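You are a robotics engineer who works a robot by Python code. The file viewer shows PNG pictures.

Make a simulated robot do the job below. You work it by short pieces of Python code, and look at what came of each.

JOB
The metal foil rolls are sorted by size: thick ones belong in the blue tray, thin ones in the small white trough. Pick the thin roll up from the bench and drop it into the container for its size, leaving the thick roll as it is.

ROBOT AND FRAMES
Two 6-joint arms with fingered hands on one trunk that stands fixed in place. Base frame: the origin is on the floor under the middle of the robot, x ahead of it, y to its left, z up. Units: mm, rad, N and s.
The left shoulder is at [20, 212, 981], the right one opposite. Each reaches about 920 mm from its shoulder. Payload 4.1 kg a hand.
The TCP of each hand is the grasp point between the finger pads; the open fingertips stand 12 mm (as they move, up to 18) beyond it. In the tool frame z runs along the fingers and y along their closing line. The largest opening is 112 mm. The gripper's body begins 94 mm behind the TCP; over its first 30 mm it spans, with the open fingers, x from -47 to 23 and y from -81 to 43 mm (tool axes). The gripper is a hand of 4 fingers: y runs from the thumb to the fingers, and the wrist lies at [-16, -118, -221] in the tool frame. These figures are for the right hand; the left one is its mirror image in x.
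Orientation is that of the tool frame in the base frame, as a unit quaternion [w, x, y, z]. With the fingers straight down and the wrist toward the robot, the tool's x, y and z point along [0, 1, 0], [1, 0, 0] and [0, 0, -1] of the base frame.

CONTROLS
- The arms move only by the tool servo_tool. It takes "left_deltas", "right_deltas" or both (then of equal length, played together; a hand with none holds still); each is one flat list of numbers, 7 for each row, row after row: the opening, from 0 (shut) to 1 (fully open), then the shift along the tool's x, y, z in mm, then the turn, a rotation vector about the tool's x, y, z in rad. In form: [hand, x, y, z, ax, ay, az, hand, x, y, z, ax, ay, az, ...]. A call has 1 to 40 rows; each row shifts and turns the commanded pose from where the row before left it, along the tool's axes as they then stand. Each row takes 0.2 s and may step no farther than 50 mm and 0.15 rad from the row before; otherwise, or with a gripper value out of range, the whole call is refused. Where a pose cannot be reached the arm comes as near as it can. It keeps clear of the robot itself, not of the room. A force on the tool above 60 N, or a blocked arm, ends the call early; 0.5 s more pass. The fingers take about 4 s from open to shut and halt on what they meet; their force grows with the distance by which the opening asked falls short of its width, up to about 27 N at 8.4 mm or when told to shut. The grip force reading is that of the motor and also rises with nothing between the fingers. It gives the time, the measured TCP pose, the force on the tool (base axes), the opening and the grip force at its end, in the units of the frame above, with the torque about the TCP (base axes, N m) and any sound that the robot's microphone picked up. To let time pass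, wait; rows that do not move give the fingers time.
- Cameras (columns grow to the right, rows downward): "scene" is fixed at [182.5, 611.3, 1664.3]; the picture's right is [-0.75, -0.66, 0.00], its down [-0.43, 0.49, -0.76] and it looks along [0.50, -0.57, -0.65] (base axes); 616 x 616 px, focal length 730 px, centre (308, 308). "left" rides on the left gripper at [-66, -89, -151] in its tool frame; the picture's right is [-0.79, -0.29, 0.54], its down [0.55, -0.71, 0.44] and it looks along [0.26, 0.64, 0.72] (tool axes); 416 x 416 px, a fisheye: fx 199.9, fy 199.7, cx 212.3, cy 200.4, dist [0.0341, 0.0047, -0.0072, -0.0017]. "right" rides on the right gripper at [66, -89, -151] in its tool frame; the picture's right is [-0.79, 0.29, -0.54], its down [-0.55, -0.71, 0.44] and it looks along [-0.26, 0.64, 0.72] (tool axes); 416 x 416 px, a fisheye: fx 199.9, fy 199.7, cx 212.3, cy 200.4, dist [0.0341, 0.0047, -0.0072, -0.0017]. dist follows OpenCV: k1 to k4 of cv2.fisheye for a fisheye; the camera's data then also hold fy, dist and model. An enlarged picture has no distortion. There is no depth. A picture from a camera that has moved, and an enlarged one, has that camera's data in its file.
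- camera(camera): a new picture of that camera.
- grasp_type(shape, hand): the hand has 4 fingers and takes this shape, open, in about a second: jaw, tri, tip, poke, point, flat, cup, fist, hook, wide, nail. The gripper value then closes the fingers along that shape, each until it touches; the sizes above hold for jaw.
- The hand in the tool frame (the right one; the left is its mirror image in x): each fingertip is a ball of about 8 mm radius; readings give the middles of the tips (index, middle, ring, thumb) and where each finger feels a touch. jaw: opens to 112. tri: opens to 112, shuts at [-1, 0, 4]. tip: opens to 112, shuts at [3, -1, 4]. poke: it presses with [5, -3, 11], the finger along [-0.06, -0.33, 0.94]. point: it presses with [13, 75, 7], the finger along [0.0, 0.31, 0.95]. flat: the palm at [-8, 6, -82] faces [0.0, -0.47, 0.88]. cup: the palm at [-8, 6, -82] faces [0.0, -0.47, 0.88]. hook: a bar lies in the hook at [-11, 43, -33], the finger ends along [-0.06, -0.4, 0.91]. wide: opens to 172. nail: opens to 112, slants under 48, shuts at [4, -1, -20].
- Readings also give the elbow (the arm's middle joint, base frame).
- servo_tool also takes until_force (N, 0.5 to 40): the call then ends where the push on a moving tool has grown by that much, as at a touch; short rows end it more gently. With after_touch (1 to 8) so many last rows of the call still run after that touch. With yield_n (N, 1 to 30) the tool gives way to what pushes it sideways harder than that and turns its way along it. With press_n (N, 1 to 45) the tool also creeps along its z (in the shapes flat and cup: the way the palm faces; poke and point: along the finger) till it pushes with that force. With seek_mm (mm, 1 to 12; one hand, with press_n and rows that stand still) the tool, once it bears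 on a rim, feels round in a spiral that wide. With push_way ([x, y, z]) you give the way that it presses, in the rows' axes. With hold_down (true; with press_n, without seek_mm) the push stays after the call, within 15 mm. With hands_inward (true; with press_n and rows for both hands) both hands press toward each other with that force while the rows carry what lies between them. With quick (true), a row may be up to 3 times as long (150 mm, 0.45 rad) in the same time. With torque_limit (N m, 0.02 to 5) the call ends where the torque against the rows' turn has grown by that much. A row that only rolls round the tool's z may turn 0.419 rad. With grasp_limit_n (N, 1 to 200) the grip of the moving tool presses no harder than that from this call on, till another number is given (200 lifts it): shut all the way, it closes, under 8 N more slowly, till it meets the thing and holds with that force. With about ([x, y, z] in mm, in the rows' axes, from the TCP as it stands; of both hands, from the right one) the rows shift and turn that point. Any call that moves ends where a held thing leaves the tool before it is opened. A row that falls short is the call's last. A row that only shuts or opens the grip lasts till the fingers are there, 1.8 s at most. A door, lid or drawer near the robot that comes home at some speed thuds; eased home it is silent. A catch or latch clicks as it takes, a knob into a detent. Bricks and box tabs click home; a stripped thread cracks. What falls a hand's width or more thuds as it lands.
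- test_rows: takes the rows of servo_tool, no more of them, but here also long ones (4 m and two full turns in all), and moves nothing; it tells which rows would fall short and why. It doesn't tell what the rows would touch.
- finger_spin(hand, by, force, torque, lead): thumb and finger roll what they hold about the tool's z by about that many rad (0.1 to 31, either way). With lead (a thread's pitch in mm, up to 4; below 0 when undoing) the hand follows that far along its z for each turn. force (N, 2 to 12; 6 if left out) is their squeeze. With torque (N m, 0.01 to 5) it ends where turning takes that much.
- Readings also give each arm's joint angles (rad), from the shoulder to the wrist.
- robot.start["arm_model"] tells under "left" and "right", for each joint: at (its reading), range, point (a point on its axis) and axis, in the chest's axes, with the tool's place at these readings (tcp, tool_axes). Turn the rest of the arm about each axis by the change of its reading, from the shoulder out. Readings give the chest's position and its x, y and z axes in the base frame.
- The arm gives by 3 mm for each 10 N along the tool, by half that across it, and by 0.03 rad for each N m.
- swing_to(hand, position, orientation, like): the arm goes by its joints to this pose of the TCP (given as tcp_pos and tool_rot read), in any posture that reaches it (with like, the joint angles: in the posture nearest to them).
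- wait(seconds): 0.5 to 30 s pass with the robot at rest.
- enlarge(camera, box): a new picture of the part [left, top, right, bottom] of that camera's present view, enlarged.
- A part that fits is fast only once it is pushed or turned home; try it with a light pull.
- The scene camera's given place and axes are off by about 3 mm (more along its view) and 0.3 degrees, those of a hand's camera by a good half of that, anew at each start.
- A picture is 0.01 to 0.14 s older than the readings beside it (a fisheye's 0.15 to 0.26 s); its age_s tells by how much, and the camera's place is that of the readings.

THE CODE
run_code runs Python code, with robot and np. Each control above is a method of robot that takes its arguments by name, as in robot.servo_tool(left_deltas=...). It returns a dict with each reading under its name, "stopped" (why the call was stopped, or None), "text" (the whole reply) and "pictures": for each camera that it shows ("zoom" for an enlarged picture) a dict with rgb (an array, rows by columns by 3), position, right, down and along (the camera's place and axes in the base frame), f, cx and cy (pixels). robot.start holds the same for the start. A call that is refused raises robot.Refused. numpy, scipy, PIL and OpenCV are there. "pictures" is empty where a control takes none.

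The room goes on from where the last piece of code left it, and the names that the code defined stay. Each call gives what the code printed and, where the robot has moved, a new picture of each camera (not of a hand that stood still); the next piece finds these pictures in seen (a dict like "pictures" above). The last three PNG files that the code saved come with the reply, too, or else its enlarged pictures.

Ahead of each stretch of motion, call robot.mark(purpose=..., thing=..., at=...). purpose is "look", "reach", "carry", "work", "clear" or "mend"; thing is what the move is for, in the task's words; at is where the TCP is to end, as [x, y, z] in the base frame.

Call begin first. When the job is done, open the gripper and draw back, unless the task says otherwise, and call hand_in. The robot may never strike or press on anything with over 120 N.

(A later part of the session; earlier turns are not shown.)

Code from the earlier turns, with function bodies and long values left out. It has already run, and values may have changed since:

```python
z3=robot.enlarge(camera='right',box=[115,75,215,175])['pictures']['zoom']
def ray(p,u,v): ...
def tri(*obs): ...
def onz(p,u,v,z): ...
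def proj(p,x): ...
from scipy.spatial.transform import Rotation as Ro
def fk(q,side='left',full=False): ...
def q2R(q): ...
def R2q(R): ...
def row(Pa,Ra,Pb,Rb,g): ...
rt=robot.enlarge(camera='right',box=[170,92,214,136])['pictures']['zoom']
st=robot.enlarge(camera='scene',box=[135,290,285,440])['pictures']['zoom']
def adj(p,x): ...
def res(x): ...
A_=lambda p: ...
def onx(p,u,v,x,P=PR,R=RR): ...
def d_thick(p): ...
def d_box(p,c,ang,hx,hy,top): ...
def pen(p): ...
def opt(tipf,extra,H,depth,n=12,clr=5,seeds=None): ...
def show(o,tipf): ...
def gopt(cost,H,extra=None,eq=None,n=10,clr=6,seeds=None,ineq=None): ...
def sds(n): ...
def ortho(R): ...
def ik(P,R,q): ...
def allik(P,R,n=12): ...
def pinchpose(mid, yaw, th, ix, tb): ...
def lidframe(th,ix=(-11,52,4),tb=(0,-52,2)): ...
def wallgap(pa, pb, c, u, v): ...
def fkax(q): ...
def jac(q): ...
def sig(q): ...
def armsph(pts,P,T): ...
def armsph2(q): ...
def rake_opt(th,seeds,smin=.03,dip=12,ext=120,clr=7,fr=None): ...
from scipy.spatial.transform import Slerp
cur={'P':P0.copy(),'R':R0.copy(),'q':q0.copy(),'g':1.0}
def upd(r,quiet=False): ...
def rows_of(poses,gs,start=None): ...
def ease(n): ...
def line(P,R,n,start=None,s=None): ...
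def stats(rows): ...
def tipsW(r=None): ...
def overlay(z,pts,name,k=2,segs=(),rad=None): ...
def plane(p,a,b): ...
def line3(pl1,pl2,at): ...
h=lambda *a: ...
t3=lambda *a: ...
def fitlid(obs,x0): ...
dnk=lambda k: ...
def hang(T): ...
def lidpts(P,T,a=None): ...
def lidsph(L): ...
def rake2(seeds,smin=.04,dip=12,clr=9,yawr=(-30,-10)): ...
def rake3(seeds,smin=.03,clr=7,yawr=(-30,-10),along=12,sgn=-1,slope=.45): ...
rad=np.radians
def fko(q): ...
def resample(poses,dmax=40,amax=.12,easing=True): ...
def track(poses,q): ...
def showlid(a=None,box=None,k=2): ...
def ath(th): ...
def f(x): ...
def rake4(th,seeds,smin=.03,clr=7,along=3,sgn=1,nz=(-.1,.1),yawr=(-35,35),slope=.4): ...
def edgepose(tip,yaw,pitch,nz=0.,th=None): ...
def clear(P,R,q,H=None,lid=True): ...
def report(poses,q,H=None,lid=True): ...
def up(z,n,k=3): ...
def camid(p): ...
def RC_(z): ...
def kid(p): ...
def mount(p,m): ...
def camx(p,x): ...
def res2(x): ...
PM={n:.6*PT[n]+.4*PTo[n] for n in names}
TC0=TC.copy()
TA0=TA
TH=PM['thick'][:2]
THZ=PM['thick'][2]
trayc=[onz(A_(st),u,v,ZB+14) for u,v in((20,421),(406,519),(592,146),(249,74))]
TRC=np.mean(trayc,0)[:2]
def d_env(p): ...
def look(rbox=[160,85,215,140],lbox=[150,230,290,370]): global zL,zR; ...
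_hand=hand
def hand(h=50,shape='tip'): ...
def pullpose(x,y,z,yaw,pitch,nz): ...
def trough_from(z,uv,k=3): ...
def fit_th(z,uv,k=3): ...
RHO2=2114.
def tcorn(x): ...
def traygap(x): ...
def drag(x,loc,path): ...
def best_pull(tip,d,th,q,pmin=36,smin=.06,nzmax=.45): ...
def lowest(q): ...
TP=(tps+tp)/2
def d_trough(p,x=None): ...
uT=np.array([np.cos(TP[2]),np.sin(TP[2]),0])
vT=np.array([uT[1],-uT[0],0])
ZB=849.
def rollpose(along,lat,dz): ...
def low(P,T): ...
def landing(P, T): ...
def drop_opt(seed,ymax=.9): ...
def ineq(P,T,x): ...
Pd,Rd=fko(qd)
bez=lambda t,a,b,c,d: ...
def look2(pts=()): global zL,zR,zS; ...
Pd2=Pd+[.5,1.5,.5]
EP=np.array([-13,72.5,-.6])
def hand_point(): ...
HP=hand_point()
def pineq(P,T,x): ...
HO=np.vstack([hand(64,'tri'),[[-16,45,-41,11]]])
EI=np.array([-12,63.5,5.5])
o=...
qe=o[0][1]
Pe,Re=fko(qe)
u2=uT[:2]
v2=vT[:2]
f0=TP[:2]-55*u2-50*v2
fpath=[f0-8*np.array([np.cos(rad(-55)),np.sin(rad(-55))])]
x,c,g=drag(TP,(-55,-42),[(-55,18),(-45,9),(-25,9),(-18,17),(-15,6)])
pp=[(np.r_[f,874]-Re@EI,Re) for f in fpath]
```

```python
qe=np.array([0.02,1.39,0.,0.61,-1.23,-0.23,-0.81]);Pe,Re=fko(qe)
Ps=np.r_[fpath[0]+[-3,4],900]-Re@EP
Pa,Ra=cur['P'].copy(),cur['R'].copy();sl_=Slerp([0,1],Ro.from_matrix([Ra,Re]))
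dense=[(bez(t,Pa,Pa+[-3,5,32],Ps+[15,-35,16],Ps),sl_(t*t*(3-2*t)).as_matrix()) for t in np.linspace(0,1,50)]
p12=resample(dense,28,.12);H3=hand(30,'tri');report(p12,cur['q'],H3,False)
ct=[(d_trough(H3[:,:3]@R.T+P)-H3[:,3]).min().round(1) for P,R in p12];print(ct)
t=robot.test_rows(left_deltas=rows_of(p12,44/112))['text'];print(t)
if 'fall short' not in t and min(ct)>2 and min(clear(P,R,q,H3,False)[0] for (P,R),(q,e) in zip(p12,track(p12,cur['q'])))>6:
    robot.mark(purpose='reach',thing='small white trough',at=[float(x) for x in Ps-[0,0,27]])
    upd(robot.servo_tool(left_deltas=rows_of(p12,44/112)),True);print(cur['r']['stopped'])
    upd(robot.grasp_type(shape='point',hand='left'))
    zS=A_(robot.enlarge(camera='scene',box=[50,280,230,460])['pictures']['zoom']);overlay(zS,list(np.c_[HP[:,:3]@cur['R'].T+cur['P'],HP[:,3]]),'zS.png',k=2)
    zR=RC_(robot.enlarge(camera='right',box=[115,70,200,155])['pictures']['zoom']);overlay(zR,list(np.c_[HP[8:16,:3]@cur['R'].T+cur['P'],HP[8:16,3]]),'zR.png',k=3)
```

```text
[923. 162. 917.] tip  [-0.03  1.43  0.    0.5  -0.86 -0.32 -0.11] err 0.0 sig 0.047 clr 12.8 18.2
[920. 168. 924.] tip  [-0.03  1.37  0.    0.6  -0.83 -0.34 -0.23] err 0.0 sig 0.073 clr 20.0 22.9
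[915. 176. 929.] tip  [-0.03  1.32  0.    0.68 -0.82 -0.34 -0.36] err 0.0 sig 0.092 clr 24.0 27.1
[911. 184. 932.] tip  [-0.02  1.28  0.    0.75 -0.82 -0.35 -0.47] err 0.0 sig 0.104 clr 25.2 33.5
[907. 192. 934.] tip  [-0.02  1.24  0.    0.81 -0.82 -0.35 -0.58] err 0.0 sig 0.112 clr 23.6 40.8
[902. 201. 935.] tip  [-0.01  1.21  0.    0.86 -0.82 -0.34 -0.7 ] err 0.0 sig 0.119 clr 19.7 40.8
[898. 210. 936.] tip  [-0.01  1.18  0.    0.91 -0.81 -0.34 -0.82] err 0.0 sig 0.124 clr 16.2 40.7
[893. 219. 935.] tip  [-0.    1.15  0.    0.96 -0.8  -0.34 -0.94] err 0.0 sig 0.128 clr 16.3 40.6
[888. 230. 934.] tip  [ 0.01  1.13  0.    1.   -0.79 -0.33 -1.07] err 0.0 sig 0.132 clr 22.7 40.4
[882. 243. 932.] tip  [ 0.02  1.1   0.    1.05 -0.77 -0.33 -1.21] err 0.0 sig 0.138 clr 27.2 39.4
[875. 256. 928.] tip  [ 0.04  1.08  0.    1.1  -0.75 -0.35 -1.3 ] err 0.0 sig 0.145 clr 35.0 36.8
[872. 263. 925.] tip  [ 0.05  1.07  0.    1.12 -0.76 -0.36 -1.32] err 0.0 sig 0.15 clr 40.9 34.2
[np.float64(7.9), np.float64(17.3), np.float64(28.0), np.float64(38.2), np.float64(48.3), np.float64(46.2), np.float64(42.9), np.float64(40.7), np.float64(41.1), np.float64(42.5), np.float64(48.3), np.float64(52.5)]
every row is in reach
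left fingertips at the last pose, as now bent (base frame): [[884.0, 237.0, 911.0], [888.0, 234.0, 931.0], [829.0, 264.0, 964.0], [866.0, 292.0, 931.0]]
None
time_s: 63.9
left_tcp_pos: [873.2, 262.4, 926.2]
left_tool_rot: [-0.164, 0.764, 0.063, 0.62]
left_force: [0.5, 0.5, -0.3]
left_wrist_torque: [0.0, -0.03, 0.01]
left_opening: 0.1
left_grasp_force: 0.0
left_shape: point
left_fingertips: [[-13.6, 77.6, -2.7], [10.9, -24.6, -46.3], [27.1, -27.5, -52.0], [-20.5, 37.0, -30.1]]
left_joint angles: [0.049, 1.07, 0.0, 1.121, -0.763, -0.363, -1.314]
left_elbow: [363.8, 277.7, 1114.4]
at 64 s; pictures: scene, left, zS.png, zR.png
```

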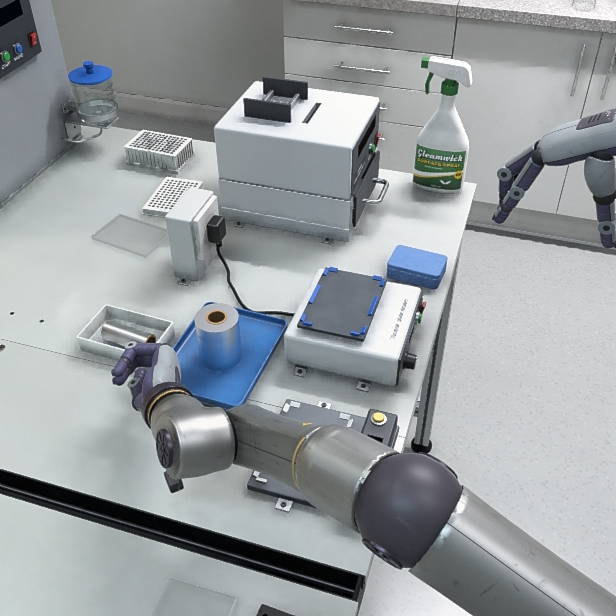

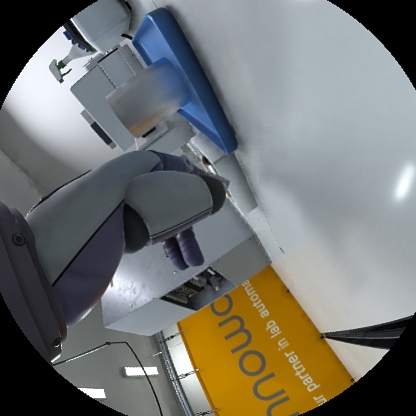

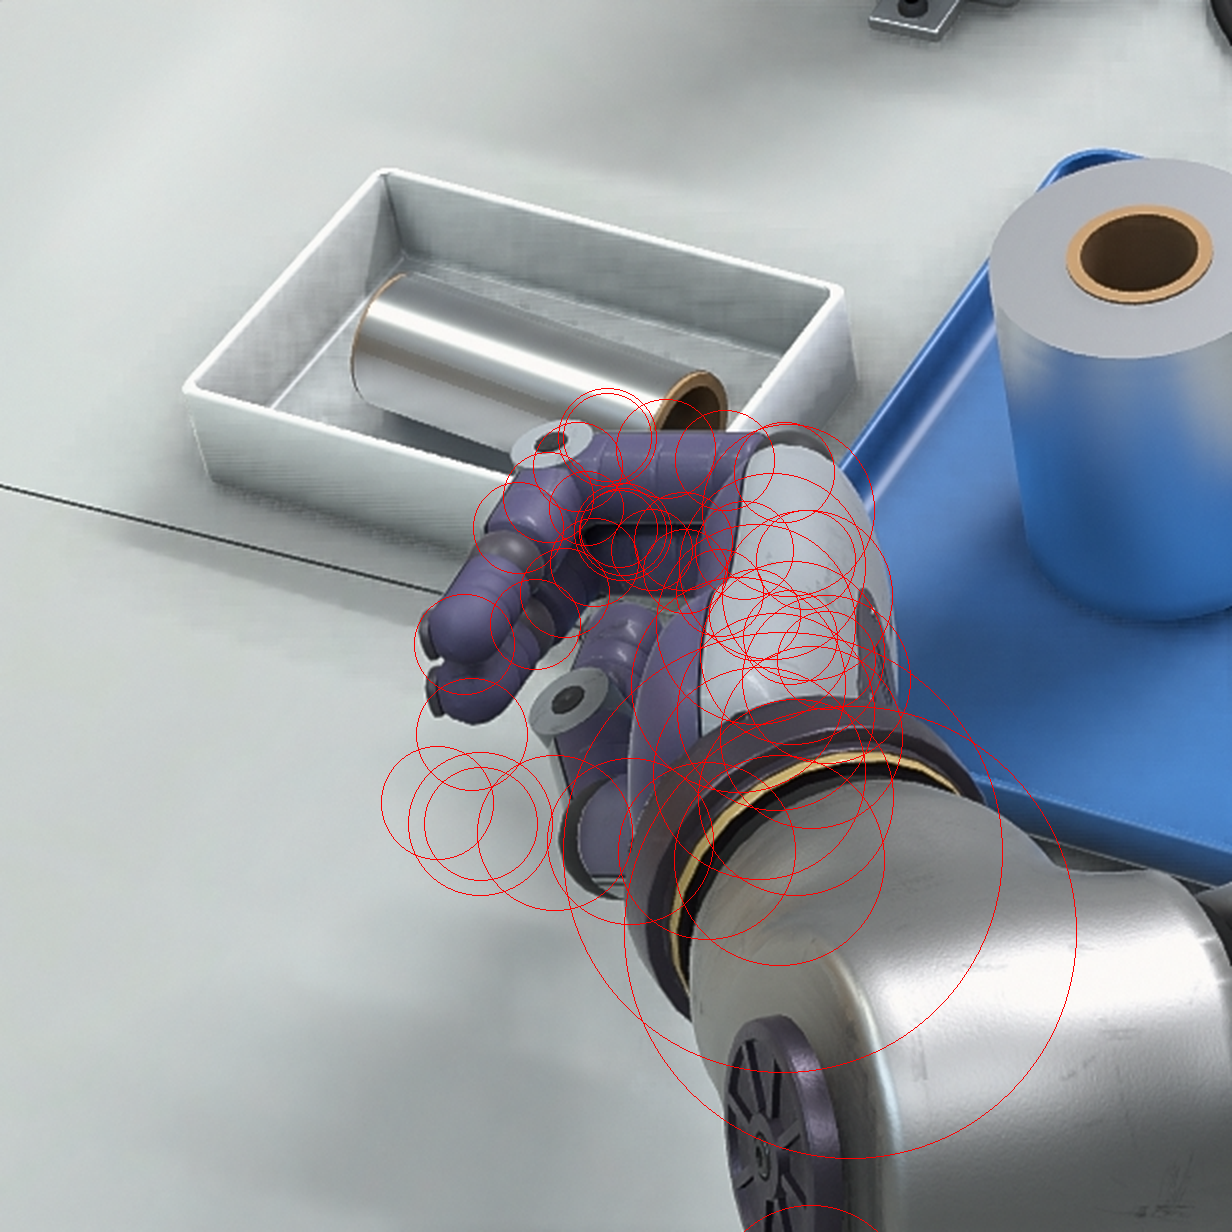

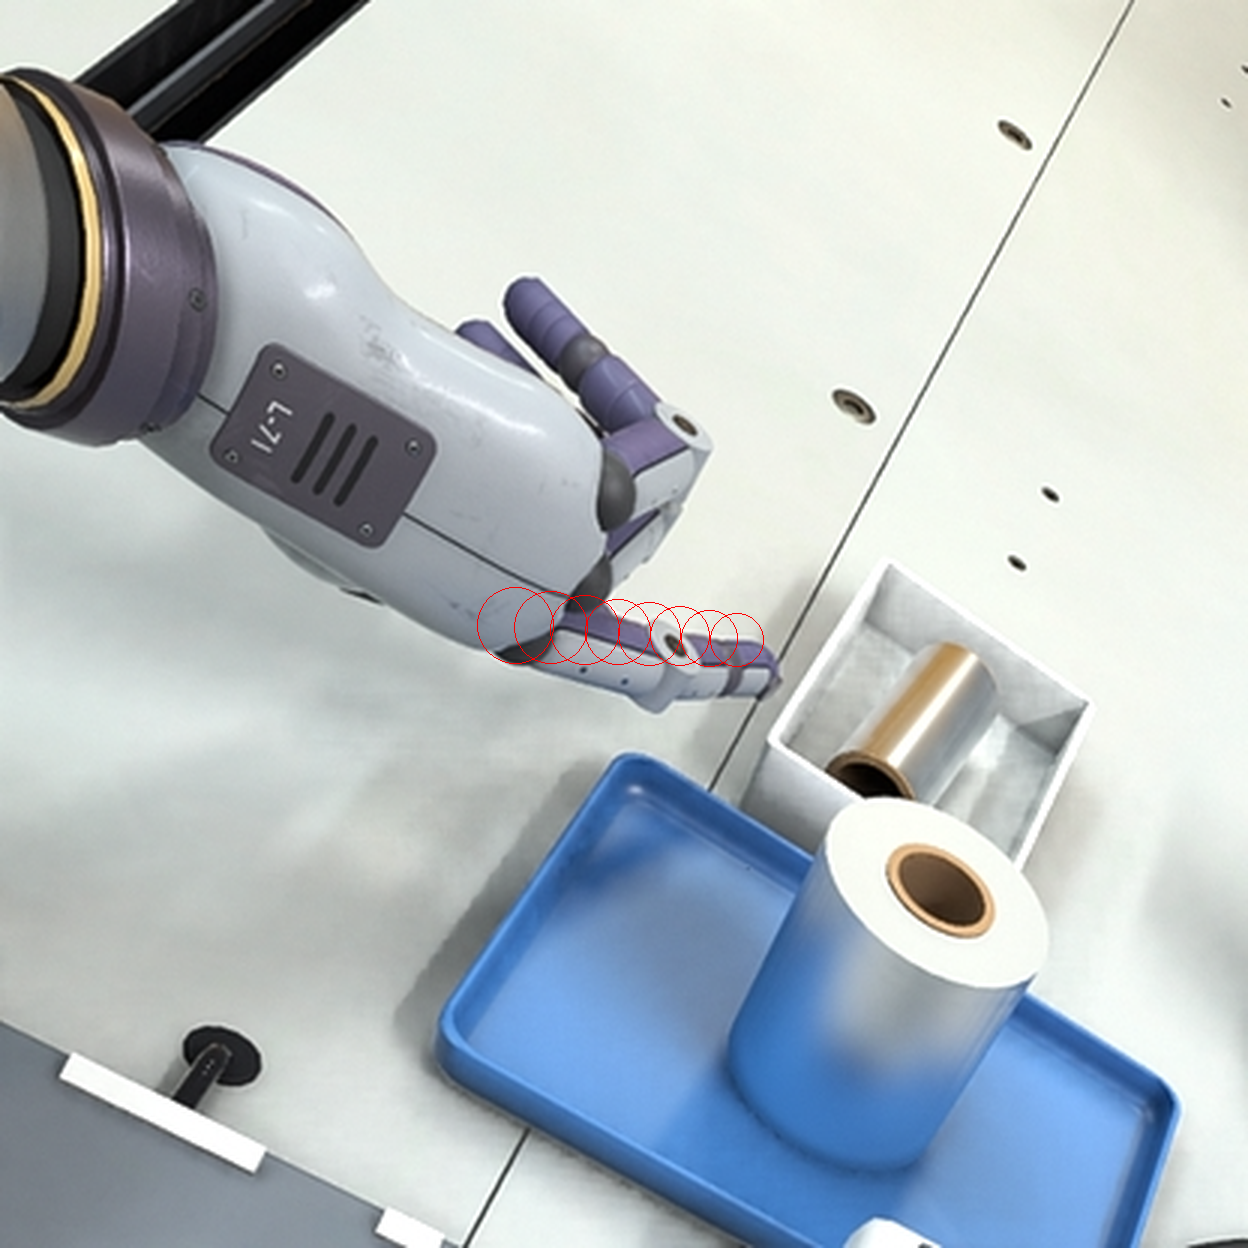

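```python
st2=A_(robot.enlarge(camera='scene',box=[145,280,295,430])['pictures']['zoom']);up(st2,'st2.png',2)
print(cur['r']['text'][-400:])
th_s=onz(zS,1139.5/2,254/2,THZ);th_r=onz(zR,941/3,890/3,THZ);print('thick now',th_s,th_r,'was',onz(A_(st),299.5,139.5,THZ),onz(A_(rt),109.5/2,554/2,THZ))
print('tray now (right cam)',[onz(zR,u/3,v/3,864) for u,v in((624,743),(430,1037),(1190,1094))])
print('tray was (right cam)',[onz(A_(z3),u,v,864) for u,v in((159,182),(103,271),(335,285))],trayc)
lp=robot.enlarge(camera='left',box=[110,110,280,280])['pictures']['zoom'];overlay(lp,list(tipsW()),'lp.png',k=2)
print(tipsW())
```

```text
ht_wrist_torque: [-0.02, 0.01, -0.02]
right_opening: 112.0
right_grasp_force: 0.1
right_shape: jaw
right_fingertips: [[12.0, 62.8, 4.5], [-11.7, 64.3, 3.8], [-34.0, 63.5, 0.2], [0.1, -64.2, 2.4]]
right_joint angles: [-0.661, 0.084, 0.0, 1.752, -0.632, 0.974, 0.621]
right_elbow: [72.4, -299.8, 1339.2]
chest position: [-0.7, 0.0, 982.0]
chest axes: [[1.0, 0.0, 0.0], [0.0, 1.0, 0.0], [0.0, 0.0, 1.0]]
thick now [829.   85.3 937.2] [829.1  84.7 937.2] was [827.5 104.2 937.2] [827.7 104.1 937.2]
tray now (right cam) [array([864.5, 202.2, 864. ]), array([726.4, 147.4, 864. ]), array([940.1,  15.3, 864. ])]
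tray was (right cam) [array([858.5, 225.5, 864. ]), array([724.2, 167. , 864. ]), array([942.9,  43. , 864. ])] [array([857.5, 222.6, 864. ]), array([719.5, 164.1, 864. ]), array([801.4, -19.9, 864. ]), array([936.9,  39.4, 864. ])]
[[890.9449474  190.16480523 900.10012493]
 [825.29568291 269.07610708 949.18403792]
 [822.7419654  268.18453703 966.38937516]
 [851.81474762 219.97961502 905.26099527]]
at 64 s; pictures: st2.png, lp.png
```

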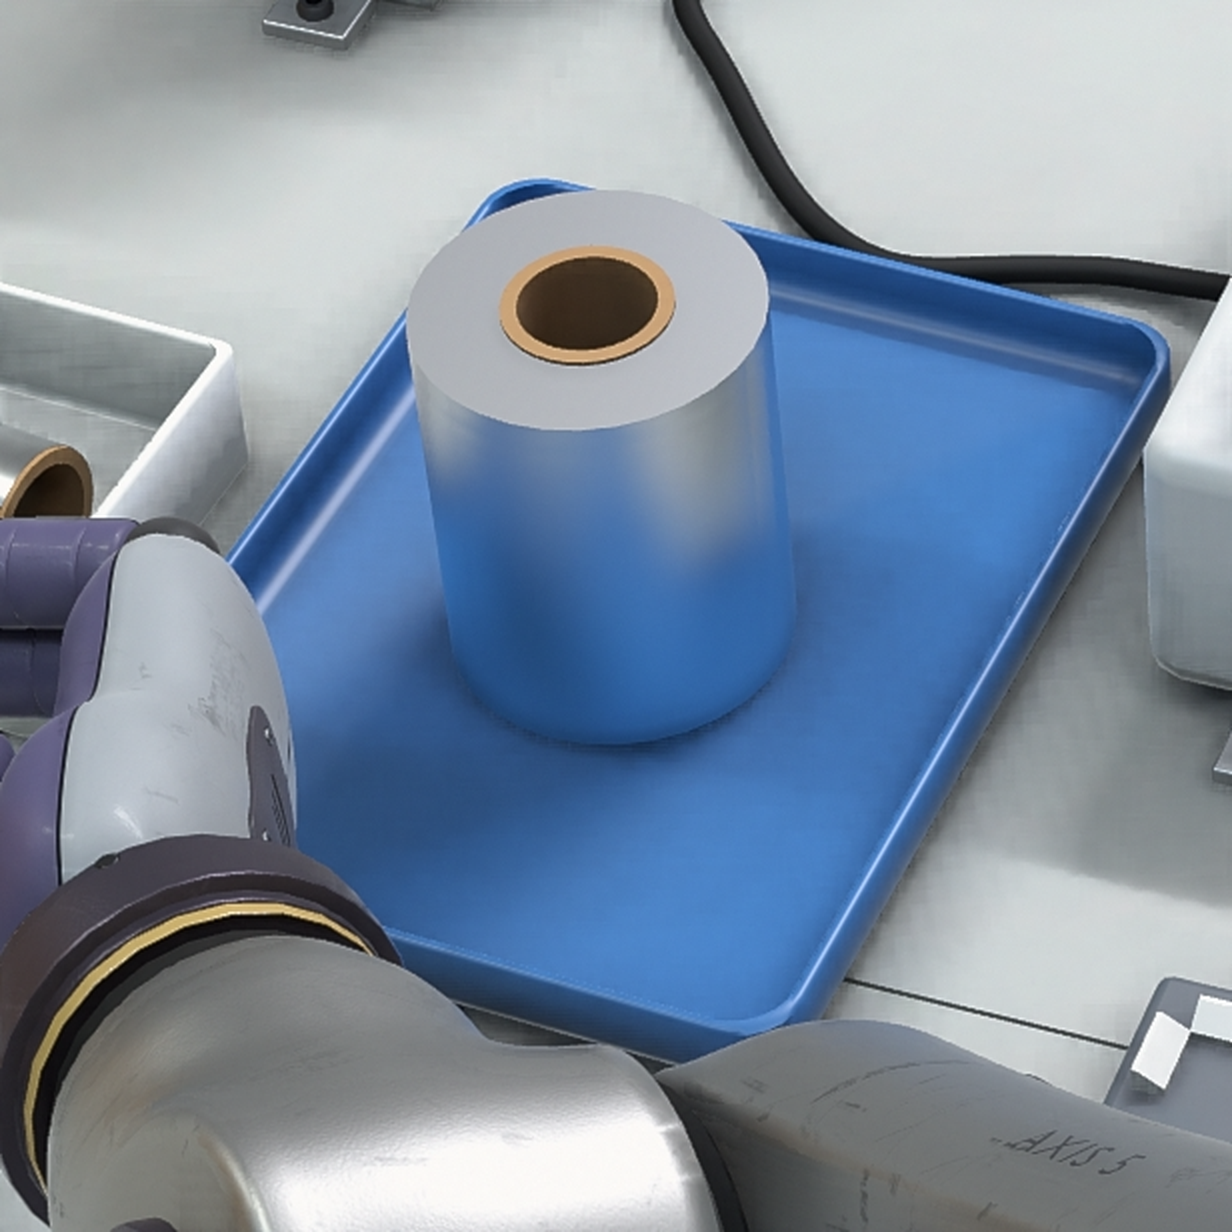

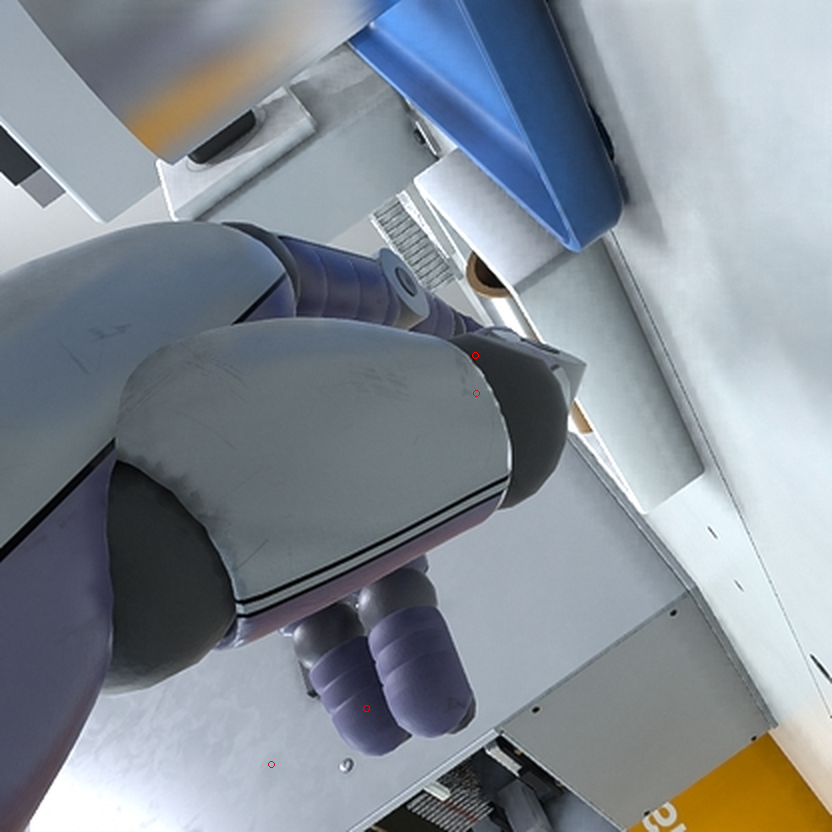

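```python
TH0=TH.copy();TRC0=TRC.copy()
tn=[onz(st2,u/2,v/2,864) for u,v in((785,1045),(1186,330),(512,167))];print(tn,trayc[1:])
TH=np.array([829.,85.]);TRC=(tn[0]+tn[2])[:2]/2;TRY=np.arctan2(*(tn[2]-tn[1])[1::-1]);print(TRC-TRC0,np.degrees(TRY))
def d_env(p):
    return np.min([p[:,2]-ZB,d_box(p,TRC,TRY,75,100,865),d_box(p,np.array([580,130]),rad(23.5),80,80,882),d_box(p,np.array([700,-60]),rad(23.5),90,85,930),d_box(p,np.array([1037,-51]),rad(23.5),24,42,975)],0)
EP=np.array([-13.6,78.5,-.5])
H=_hand(20);sp=[]
for a_,b_,r_ in(([-10,-35,-105],[-14,-22,-58],16),([-14,-22,-58],[-18,10,-42],12),([-18,10,-42],[-20.5,38,-30],9.5),([-12,33,-89],[-13,57,-45],11),([-13,57,-45],EP,8.5)):
    for t in np.linspace(0,1,4): sp.append(np.r_[np.array(a_)*(1-t)+np.array(b_)*t,r_])
HP=np.vstack([sp,H[21:],[[-70,-98,-161,20],[11,-25,-46,9],[27,-28,-52,9]]])
for y in(120,130,140,150):
    o=gopt(lambda P,T,x:-(P+T@EP)[0],HP,eq=lambda P,T:(P+T@EP)[1:]-[y,874],ineq=pineq,seeds=[np.array([.02,1.39,0,.61,-1.23,-.23,-.81])],n=1,clr=7)
    for v,q in o: P,T=fk(q);print(y,round(-v),q.round(2),P.round(),T.T.round(2).tolist())
for path in([(-55,30),(-40,10),(-20,30)],[(-55,36),(-40,10),(-18,30)],[(-60,36),(-40,10),(-15,34)]):
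    x,c,g=drag(TP,(-55,-42),path);v=np.array([np.sin(x[2]),-np.cos(x[2])])
    print(path,'centre',x[:2].round(),'moved',np.linalg.norm(x[:2]-TC0[:2]).round(),'turned',np.degrees(x[2]-TA0).round(),'finger',(c-8*v).round())
```

```text
[array([724.5, 145.6, 864. ]), array([797.5, -40.5, 864. ]), array([936.7,  12.9, 864. ])] [array([719.5, 164.1, 864. ]), array([801.4, -19.9, 864. ]), array([936.9,  39.4, 864. ])]
[  1.775 -22.3  ] 20.987846970093763
120 943 [ 0.    1.39  0.    0.61 -1.21 -0.23 -0.81] [924. 193. 899.] [[0.22, -0.09, 0.97], [0.29, -0.94, -0.16], [0.93, 0.32, -0.18]]
130 953 [-0.05  1.43  0.    0.52 -0.84 -0.13 -1.23] [928. 199. 904.] [[0.19, -0.16, 0.97], [0.36, -0.91, -0.22], [0.91, 0.39, -0.11]]
140 960 [-0.05  1.46  0.    0.46 -0.73 -0.16 -1.58] [933. 202. 916.] [[0.07, -0.38, 0.92], [0.36, -0.85, -0.38], [0.93, 0.36, 0.08]]
150 961 [-0.06  1.47  0.    0.43 -0.59 -0.13 -1.73] [932. 211. 917.] [[0.07, -0.39, 0.92], [0.39, -0.84, -0.39], [0.92, 0.39, 0.09]]
[(-55, 30), (-40, 10), (-20, 30)] centre [1023.  143.] moved 28.0 turned -12.0 finger [949. 143.]
[(-55, 36), (-40, 10), (-18, 30)] centre [1026.  143.] moved 25.0 turned -9.0 finger [952. 139.]
[(-60, 36), (-40, 10), (-15, 34)] centre [1028.  144.] moved 25.0 turned -7.0 finger [954. 138.]
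at 64 s; pictures: none, as the robot has not moved
```

```python
_,Re=fko(np.array([-0.05,1.43,0.,0.52,-0.84,-0.13,-1.23]))
f0=TP[:2]-53*u2-50*v2
fpath=[f0-9*np.array([np.cos(rad(-60)),np.sin(rad(-60))])]
for d,s in((-58,9),(-56,10),(-55,10),(-52,10),(-42,10),(-30,10),(-22,10),(-20,8),(-20,5)): fpath.append(fpath[-1]+s*np.array([np.cos(rad(d)),np.sin(rad(d))]))
print(np.round(fpath).tolist())
pp=[(np.r_[fpath[0],z]-Re@EP,Re) for z in(890,879)]+[(np.r_[f,874]-Re@EP,Re) for f in fpath[1:]]
report(pp,cur['q'],HP,False)
t=robot.test_rows(left_deltas=rows_of(pp,0))['text'];print(t)
cl=np.array([clear(P,R,q,HP,False) for (P,R),(q,e) in zip(pp,track(pp,cur['q']))])
if 'fall short' not in t and cl.min()>3.5:
    robot.mark(purpose='work',thing='small white trough, back to its place',at=[float(x) for x in pp[-1][0]])
    upd(robot.servo_tool(left_deltas=rows_of(pp,1),until_force=5));print(tipsW())
    zS=A_(robot.enlarge(camera='scene',box=[50,250,230,430])['pictures']['zoom']);overlay(zS,[PM[k] for k in 'ABCD'],'zS.png',k=2)
    zR=RC_(robot.enlarge(camera='right',box=[150,88,212,150])['pictures']['zoom']);overlay(zR,[PM[k] for k in 'ABCD'],'zR.png',k=3)
```

```text
[[895.0, 195.0], [900.0, 187.0], [906.0, 179.0], [912.0, 170.0], [918.0, 163.0], [925.0, 156.0], [934.0, 151.0], [943.0, 147.0], [951.0, 144.0], [955.0, 143.0]]
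[870. 264. 920.] tip  [ 0.01  1.08  0.    1.12 -0.44 -0.37 -1.67] err 0.0 sig 0.18 clr 68.5 22.4
[870. 264. 909.] tip  [ 0.02  1.1   0.    1.12 -0.44 -0.39 -1.67] err 0.0 sig 0.187 clr 68.5 11.7
[875. 256. 904.] tip  [ 0.01  1.12  0.    1.08 -0.43 -0.37 -1.68] err 0.0 sig 0.183 clr 60.1 6.7
[880. 248. 904.] tip  [-0.    1.15  0.    1.04 -0.42 -0.35 -1.68] err 0.0 sig 0.173 clr 51.0 6.0
[886. 240. 904.] tip  [-0.02  1.17  0.    0.99 -0.41 -0.33 -1.68] err 0.0 sig 0.163 clr 42.3 5.2
[892. 232. 904.] tip  [-0.03  1.2   0.    0.94 -0.41 -0.3  -1.68] err 0.0 sig 0.15 clr 34.2 6.0
[900. 225. 904.] tip  [-0.04  1.23  0.    0.87 -0.43 -0.26 -1.65] err 0.0 sig 0.133 clr 27.3 6.7
[908. 220. 904.] tip  [-0.04  1.28  0.    0.78 -0.49 -0.22 -1.59] err 0.0 sig 0.111 clr 22.4 6.7
[918. 216. 904.] tip  [-0.04  1.33  0.    0.68 -0.61 -0.19 -1.46] err 0.0 sig 0.083 clr 20.0 6.7
[925. 214. 904.] tip  [-0.03  1.39  0.    0.58 -0.8  -0.16 -1.27] err 0.0 sig 0.054 clr 19.4 6.7
[930. 212. 904.] tip  [-0.02  1.44  0.    0.5  -1.04 -0.15 -1.05] err 0.0 sig 0.029 clr 19.4 6.7
every row is in reach
left fingertips at the last pose, as now bent (base frame): [[952.0, 143.0, 875.0], [880.0, 214.0, 925.0], [877.0, 212.0, 942.0], [911.0, 170.0, 880.0]]
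time_s: 68.4
left_tcp_pos: [928.6, 212.1, 903.4]
left_tool_rot: [-0.208, 0.741, 0.068, 0.634]
left_force: [-0.3, 0.3, 0.9]
left_wrist_torque: [0.01, 0.03, -0.02]
left_opening: 105.7
left_grasp_force: 0.1
left_shape: point
left_fingertips: [[-13.2, 72.3, -1.5], [11.0, -23.7, -49.7], [27.2, -28.2, -55.6], [-19.0, 33.9, -30.5]]
left_joint angles: [-0.03, 1.417, 0.0, 0.534, -0.899, -0.141, -1.176]
left_elbow: [392.1, 208.2, 1003.9]
left joints allow a turn about the tool's z of: [0.0, -0.698]
[[951.16       148.29319258 874.70300143]
 [876.65684211 212.10633411 924.72342158]
 [872.64491228 211.20201887 942.06085602]
 [909.61263158 172.50543674 880.76793423]]
at 68 s; pictures: scene, left, zS.png, zR.png
```

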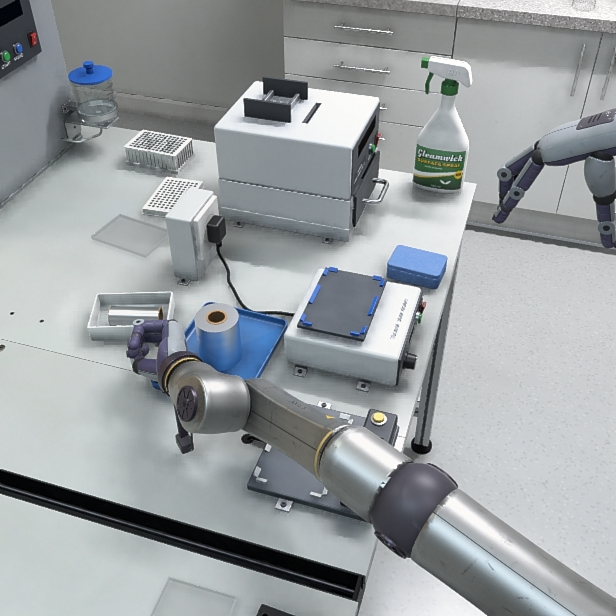

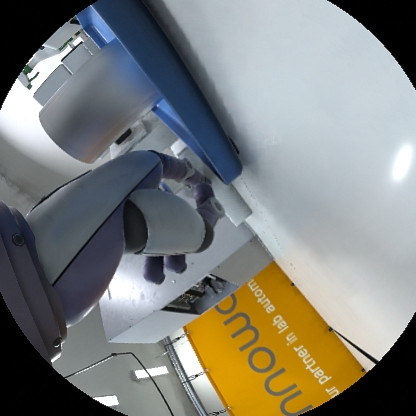

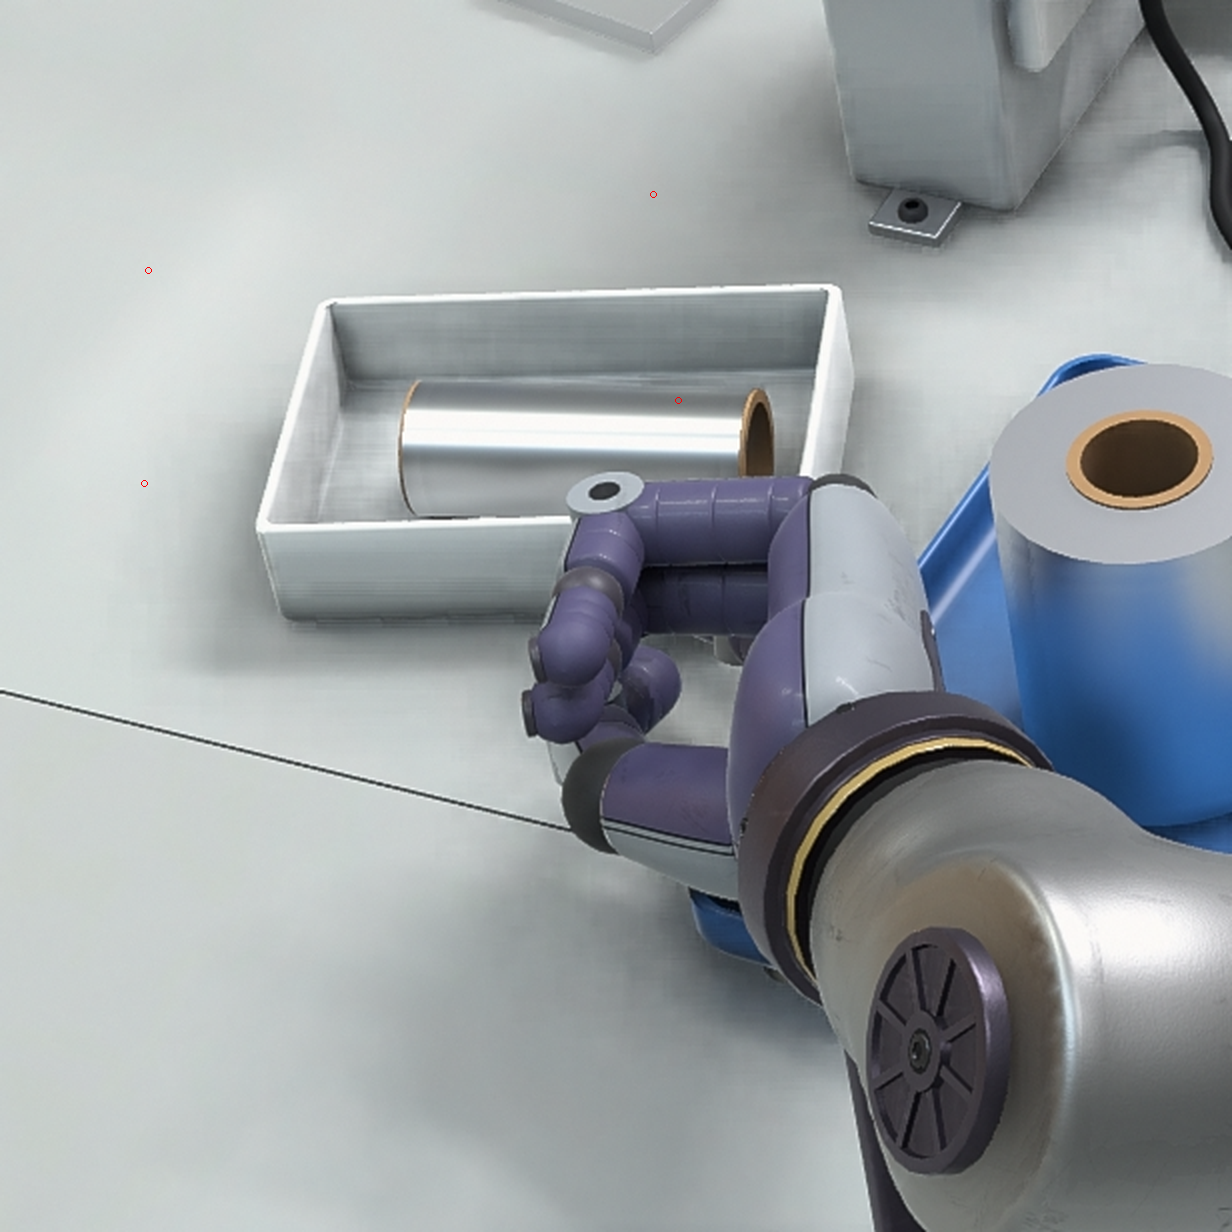

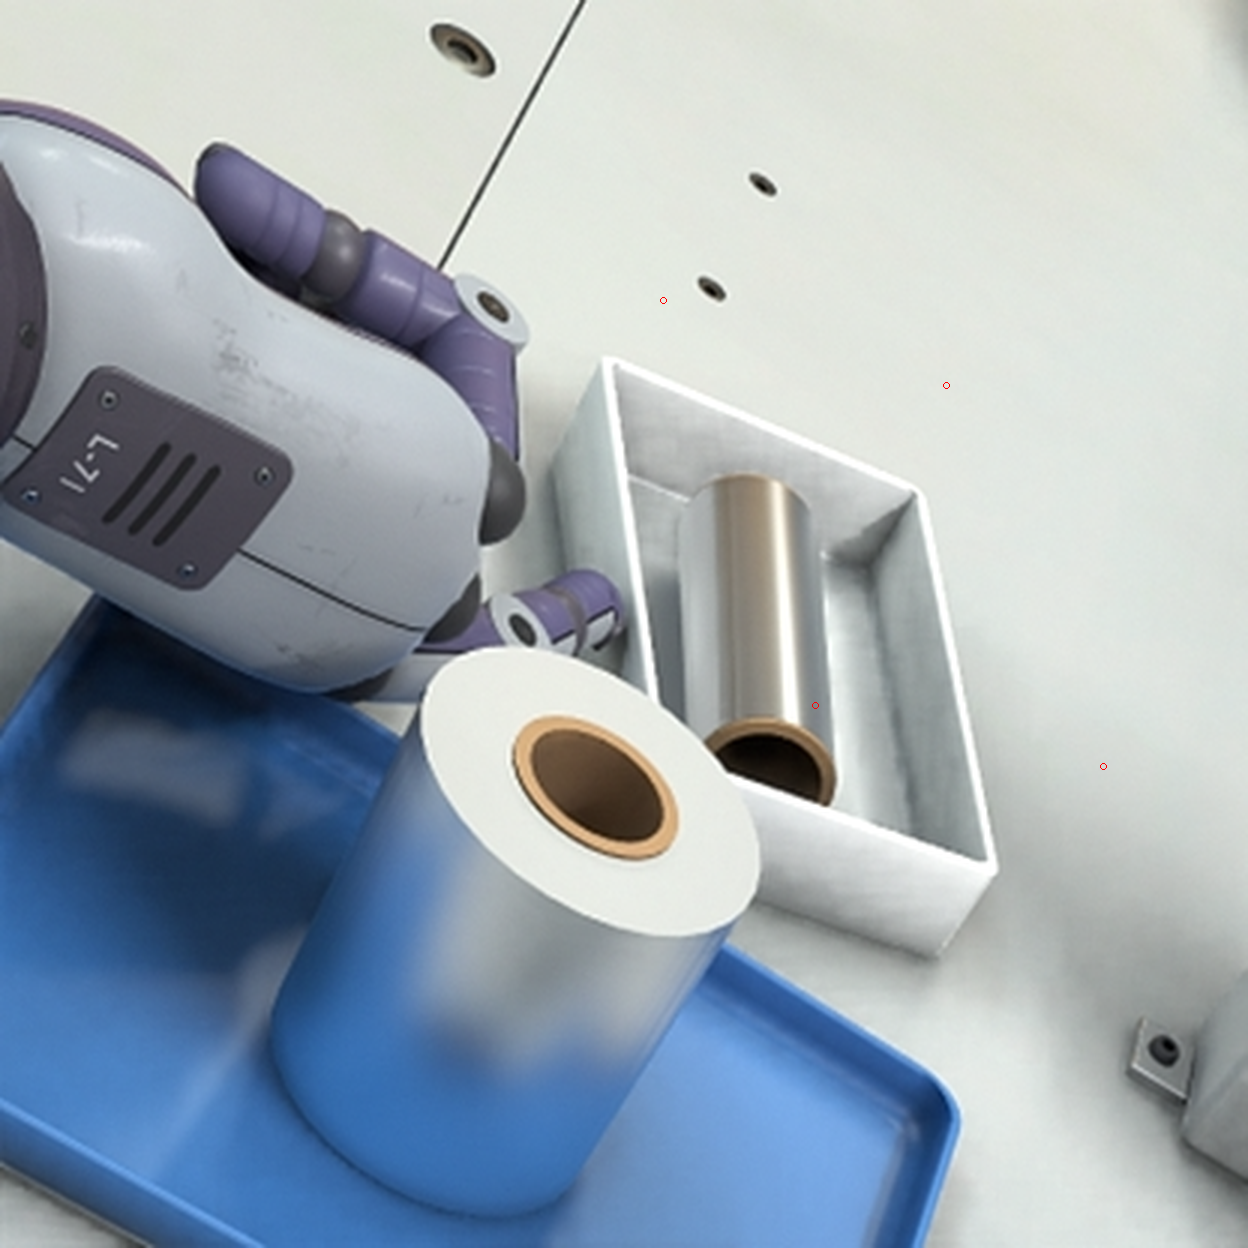

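```python
ta=trough_from(zS,dict(A=(329,303),B=(835,289),D=(264,526)),k=2);tb_=trough_from(zR,dict(A=(919,493),B=(992,866),D=(609,361)))
T2=(ta+tb_)/2;print(tcorn(T2))
EP=np.array([-13.2,73,.5]);HP[16:20,:3]=np.array([np.array([-13,54,-45])*(1-t)+EP*t for t in np.linspace(0,1,4)])
def pushsim(x,path,mu=.45,r=8.5):
    # round fingertip pushing the trough's outline, with sliding
    x=np.array(x,float)
    for f0,f1 in zip(path[:-1],path[1:]):
        f0=np.array(f0,float);f1=np.array(f1,float);n=max(2,int(np.linalg.norm(f1-f0)*4));e=(f1-f0)/n
        for k in range(1,n+1):
            f=f0+e*k;u=np.array([np.cos(x[2]),np.sin(x[2])]);v=np.array([u[1],-u[0]]);d=f-x[:2]
            c=u*np.clip(d@u,-63.5,63.5)+v*np.clip(d@v,-42,42);g=c-d;dist=np.linalg.norm(g)
            if dist>=r: continue
            nn=g/dist;tt=np.array([-nn[1],nn[0]]);p=np.array([-c[1],c[0]]);M=np.eye(2)+np.outer(p,p)/RHO2
            F=np.linalg.solve(M,nn*(r-dist)+tt*(e@tt))
            if abs(F@tt)>mu*(F@nn): F=nn+mu*np.sign(F@tt)*tt;F*=(r-dist)/(nn@M@F)
            x[:2]+=F;x[2]+=p@F/RHO2
    return x
def sh_(x): return x[:2].round(),'moved',np.linalg.norm(x[:2]-TC0[:2]).round(),'turned',np.degrees(x[2]-TA0).round()
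for mu in(.2,.3,.4,.5,.7): print(mu,*sh_(pushsim(TP,[np.array(f)+[-2.5,5] for f in fpath],mu)))
for y in(110,120,130,140):
    o=gopt(lambda P,T,x:-(P+T@EP)[0],HP,eq=lambda P,T:(P+T@EP)[1:]-[y,875],ineq=lambda P,T,x:np.array(pineq(P,T,x))+np.r_[15,np.zeros(7)],seeds=[np.array([.02,1.39,0,.61,-1.23,-.23,-.81])],n=1,clr=7)
    for v,q in o: P,T=fk(q);print(y,round(-v),q.round(2),P.round(),T.T.round(2).tolist())
```

```text
{'A': [1071.8, 134.3], 'B': [981.8, 49.7], 'D': [1016.7, 193.8]} centre [998.9 121.7] yaw 43.1 res 0.7 | moved 49.1 turned -11.0
{'A': [1071.7, 134.4], 'B': [983.3, 50.8], 'D': [1015.9, 193.3]} centre [999.1 121.7] yaw 43.6 res 1.9 | moved 48.9 turned -10.5
{'A': array([1074.00590377,  134.75450478]), 'B': array([981.68772185,  47.54009493]), 'C': array([924.00260037, 108.60093967]), 'D': array([1016.3207823 ,  195.81534952])}
0.2 [1003.  129.] moved 45.0 turned -4.0
0.3 [1005.  131.] moved 42.0 turned -5.0
0.4 [1008.  133.] moved 40.0 turned -7.0
0.5 [1011.  135.] moved 37.0 turned -9.0
0.7 [1017.  138.] moved 32.0 turned -12.0
120 936 [ 0.04  1.4   0.    0.57 -1.52 -0.3  -0.49] [921. 189. 898.] [[0.24, -0.08, 0.97], [0.24, -0.96, -0.14], [0.94, 0.27, -0.21]]
130 952 [-0.03  1.44  0.    0.51 -1.13 -0.14 -0.87] [928. 196. 900.] [[0.22, -0.08, 0.97], [0.36, -0.92, -0.16], [0.91, 0.38, -0.18]]
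140 958 [-0.04  1.48  0.    0.44 -0.93 -0.13 -1.27] [933. 200. 910.] [[0.13, -0.28, 0.95], [0.36, -0.88, -0.31], [0.92, 0.38, -0.02]]
at 68 s; pictures: none, as the robot has not moved
```

```python
def fpose(f,q,clr=7,smin=.028):
    R0_=fko(q)[1]
    def iq(P,T,x):
        s=armsph2(x);return [(sig(x)-smin)*1000,*(d_env(s[:,:3])-s[:,3]-12),(-(T@[0,.4,.917])[2]-.1)*100]
    o=gopt(lambda P,T,x:100*Ro.from_matrix(T@R0_.T).magnitude()**2,HP,eq=lambda P,T:P+T@EP-f,ineq=iq,seeds=[q],n=1,clr=clr)
    return o[0][1] if o else None
for y in(105,115,125,135):
    o=gopt(lambda P,T,x:-(P+T@EP)[0],HP,eq=lambda P,T:(P+T@EP)[1:]-[y,886],ineq=lambda P,T,x:np.array(pineq(P,T,x))+np.r_[12,np.zeros(7)],seeds=[np.array([.02,1.39,0,.61,-1.23,-.23,-.81])],n=1,clr=8)
    for v,q in o: P,T=fk(q);print(y,round(-v),q.round(2),P.round(),T.T.round(2).tolist())
q=cur['q'].copy()
for f in((941,118,886),(950,125,886),(959,132,886)):
    qq=fpose(np.array(f,float),q,clr=9)
    if qq is None: print(f,None);continue
    q=qq;P,T=fko(q);print(f,q.round(2),sig(q).round(3),clear(P,T,q,HP,False),(T@[0,.4,.917]).round(2))
x,c,g=drag(T2,(-47,-41),[(38,23)]);print(sh_(x))
print(proj(zR,tipsW()[0])*3,proj(zR,cur['P']+cur['R']@EP)*3,onz(zR,590/3,605/3,874.7))
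```

```text
115 929 [ 0.07  1.41  0.    0.56 -1.56 -0.42 -0.47] [918. 186. 906.] [[0.2, -0.06, 0.98], [0.17, -0.98, -0.1], [0.97, 0.18, -0.18]]
125 949 [ 0.    1.43  0.    0.53 -1.24 -0.24 -0.75] [929. 193. 908.] [[0.19, -0.06, 0.98], [0.31, -0.94, -0.12], [0.93, 0.33, -0.16]]
135 959 [-0.06  1.47  0.    0.43 -0.81 -0.12 -1.27] [932. 198. 914.] [[0.14, -0.17, 0.98], [0.38, -0.9, -0.21], [0.91, 0.41, -0.06]]
(941, 118, 886) None
(950, 125, 886) None
(959, 132, 886) None
(array([1017.,  126.]), 'moved', np.float64(31.0), 'turned', np.float64(-19.0))
[582.48117297 604.32851682] [586.70576106 602.49020534] [953.  147.5 874.7]
at 68 s; pictures: none, as the robot has not moved
```

```python
q=np.array([0.03,1.42,0.,0.55,-1.35,-0.3,-0.65]);QS=[]
for f in((938,120,887),(947,126.5,886),(956,133.5,886)):
    qq=fpose(np.array(f,float),q,clr=7)
    if qq is None: print(f,None);continue
    q=qq;QS.append(q);P,T=fko(q);print(f,q.round(2),sig(q).round(3),clear(P,T,q,HP,False))
if len(QS)==3:
    Pt,Rt=fko(QS[0]);ft=Pt+Rt@EP;fa=cur['P']+cur['R']@EP;sl_=Slerp([0,1],Ro.from_matrix([cur['R'],Rt]))
    fs=[(fa+[-3,2,8],.15),(fa+[-7,-2,19],.4),(ft+[2,11,11],.75),(ft+[0,1,8],1)]
    pp=[(f-sl_(s).as_matrix()@EP,sl_(s).as_matrix()) for f,s in fs];pd=[(Pt+[0,0,z],Rt) for z in(4,1.5,0,-1.5,-3)]
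    report(pp+pd,cur['q'],HP,False)
    t=robot.test_rows(left_deltas=rows_of(pp+pd+[fko(q) for q in QS[1:]],1))['text'];print(t)
    if 'fall short' not in t:
        robot.mark(purpose='work',thing='small white trough, back to its place',at=[float(x) for x in fko(QS[2])[0]])
        upd(robot.servo_tool(left_deltas=rows_of(pp,1)),True);print(cur['P']+cur['R']@EP,cur['r']['stopped'])
        upd(robot.servo_tool(left_deltas=rows_of(pd,1),until_force=2));print(cur['P']+cur['R']@EP)
        zS=A_(robot.enlarge(camera='scene',box=[50,250,230,430])['pictures']['zoom']);overlay(zS,[PM[k] for k in 'ABCD'],'zS.png',k=1)
        zL=robot.enlarge(camera='left',box=[110,100,270,260])['pictures']['zoom'];up(zL,'zL.png',2)
        zR=RC_(robot.enlarge(camera='right',box=[150,88,212,150])['pictures']['zoom']);overlay(zR,[PM[k] for k in 'ABCD'],'zR.png',k=2)
```

```text
(938, 120, 887) [ 0.02  1.37  0.    0.65 -1.22 -0.31 -0.78] 0.054 (np.float64(7.0), np.float64(8.5))
(947, 126.5, 886) [ 0.01  1.42  0.    0.54 -1.29 -0.26 -0.7 ] 0.028 (np.float64(10.7), np.float64(8.2))
(956, 133.5, 886) [-0.03  1.45  0.    0.47 -0.98 -0.15 -1.  ] 0.028 (np.float64(10.6), np.float64(7.0))
[927. 215. 910.] tip  [-0.01  1.39  0.    0.58 -0.97 -0.18 -1.1 ] err 0.0 sig 0.046 clr 23.8 12.6
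[925. 213. 919.] tip  [-0.    1.35  0.    0.63 -1.08 -0.22 -0.97] err 0.0 sig 0.05 clr 24.0 21.3
[922. 199. 921.] tip  [ 0.    1.33  0.    0.68 -1.14 -0.27 -0.88] err 0.0 sig 0.059 clr 14.7 22.3
[922. 190. 915.] tip  [ 0.01  1.36  0.    0.65 -1.25 -0.31 -0.75] err 0.0 sig 0.053 clr 8.0 16.5
[922. 189. 911.] tip  [ 0.01  1.36  0.    0.65 -1.23 -0.31 -0.77] err 0.0 sig 0.054 clr 7.0 12.5
[922. 189. 909.] tip  [ 0.01  1.37  0.    0.65 -1.23 -0.31 -0.78] err 0.0 sig 0.054 clr 7.0 10.0
[922. 189. 907.] tip  [ 0.02  1.37  0.    0.65 -1.22 -0.31 -0.78] err 0.0 sig 0.054 clr 7.0 8.5
[922. 189. 906.] tip  [ 0.02  1.37  0.    0.65 -1.22 -0.31 -0.78] err 0.0 sig 0.054 clr 7.0 7.0
[922. 189. 904.] tip  [ 0.02  1.37  0.    0.64 -1.22 -0.31 -0.79] err 0.0 sig 0.054 clr 7.0 5.5
every row is in reach
left fingertips at the last pose, as now bent (base frame): [[955.0, 133.0, 888.0], [879.0, 201.0, 931.0], [875.0, 201.0, 948.0], [913.0, 157.0, 891.0]]
[939.63647538 120.48501342 895.47504262] None
time_s: 70.9
left_tcp_pos: [920.9, 189.5, 906.2]
left_tool_rot: [-0.121, 0.765, 0.066, 0.629]
left_force: [-0.5, 0.2, 1.2]
left_wrist_torque: [-0.09, -0.01, -0.01]
left_opening: 105.7
left_grasp_force: 0.2
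left_shape: point
left_fingertips: [[-13.2, 72.3, -1.5], [11.0, -23.7, -49.7], [27.2, -28.2, -55.6], [-19.0, 33.9, -30.5]]
left_touch: [[-18.9, 73.5, 1.3], -, -, -]
left_joint angles: [0.012, 1.358, 0.0, 0.668, -1.189, -0.311, -0.812]
left_elbow: [389.3, 231.7, 1020.2]
left joints allow a turn about the tool's z of: [0.0, -0.873]
[937.22061812 120.08447367 885.73998708]
at 71 s; pictures: scene, left, zS.png, zL.png, zR.png
```

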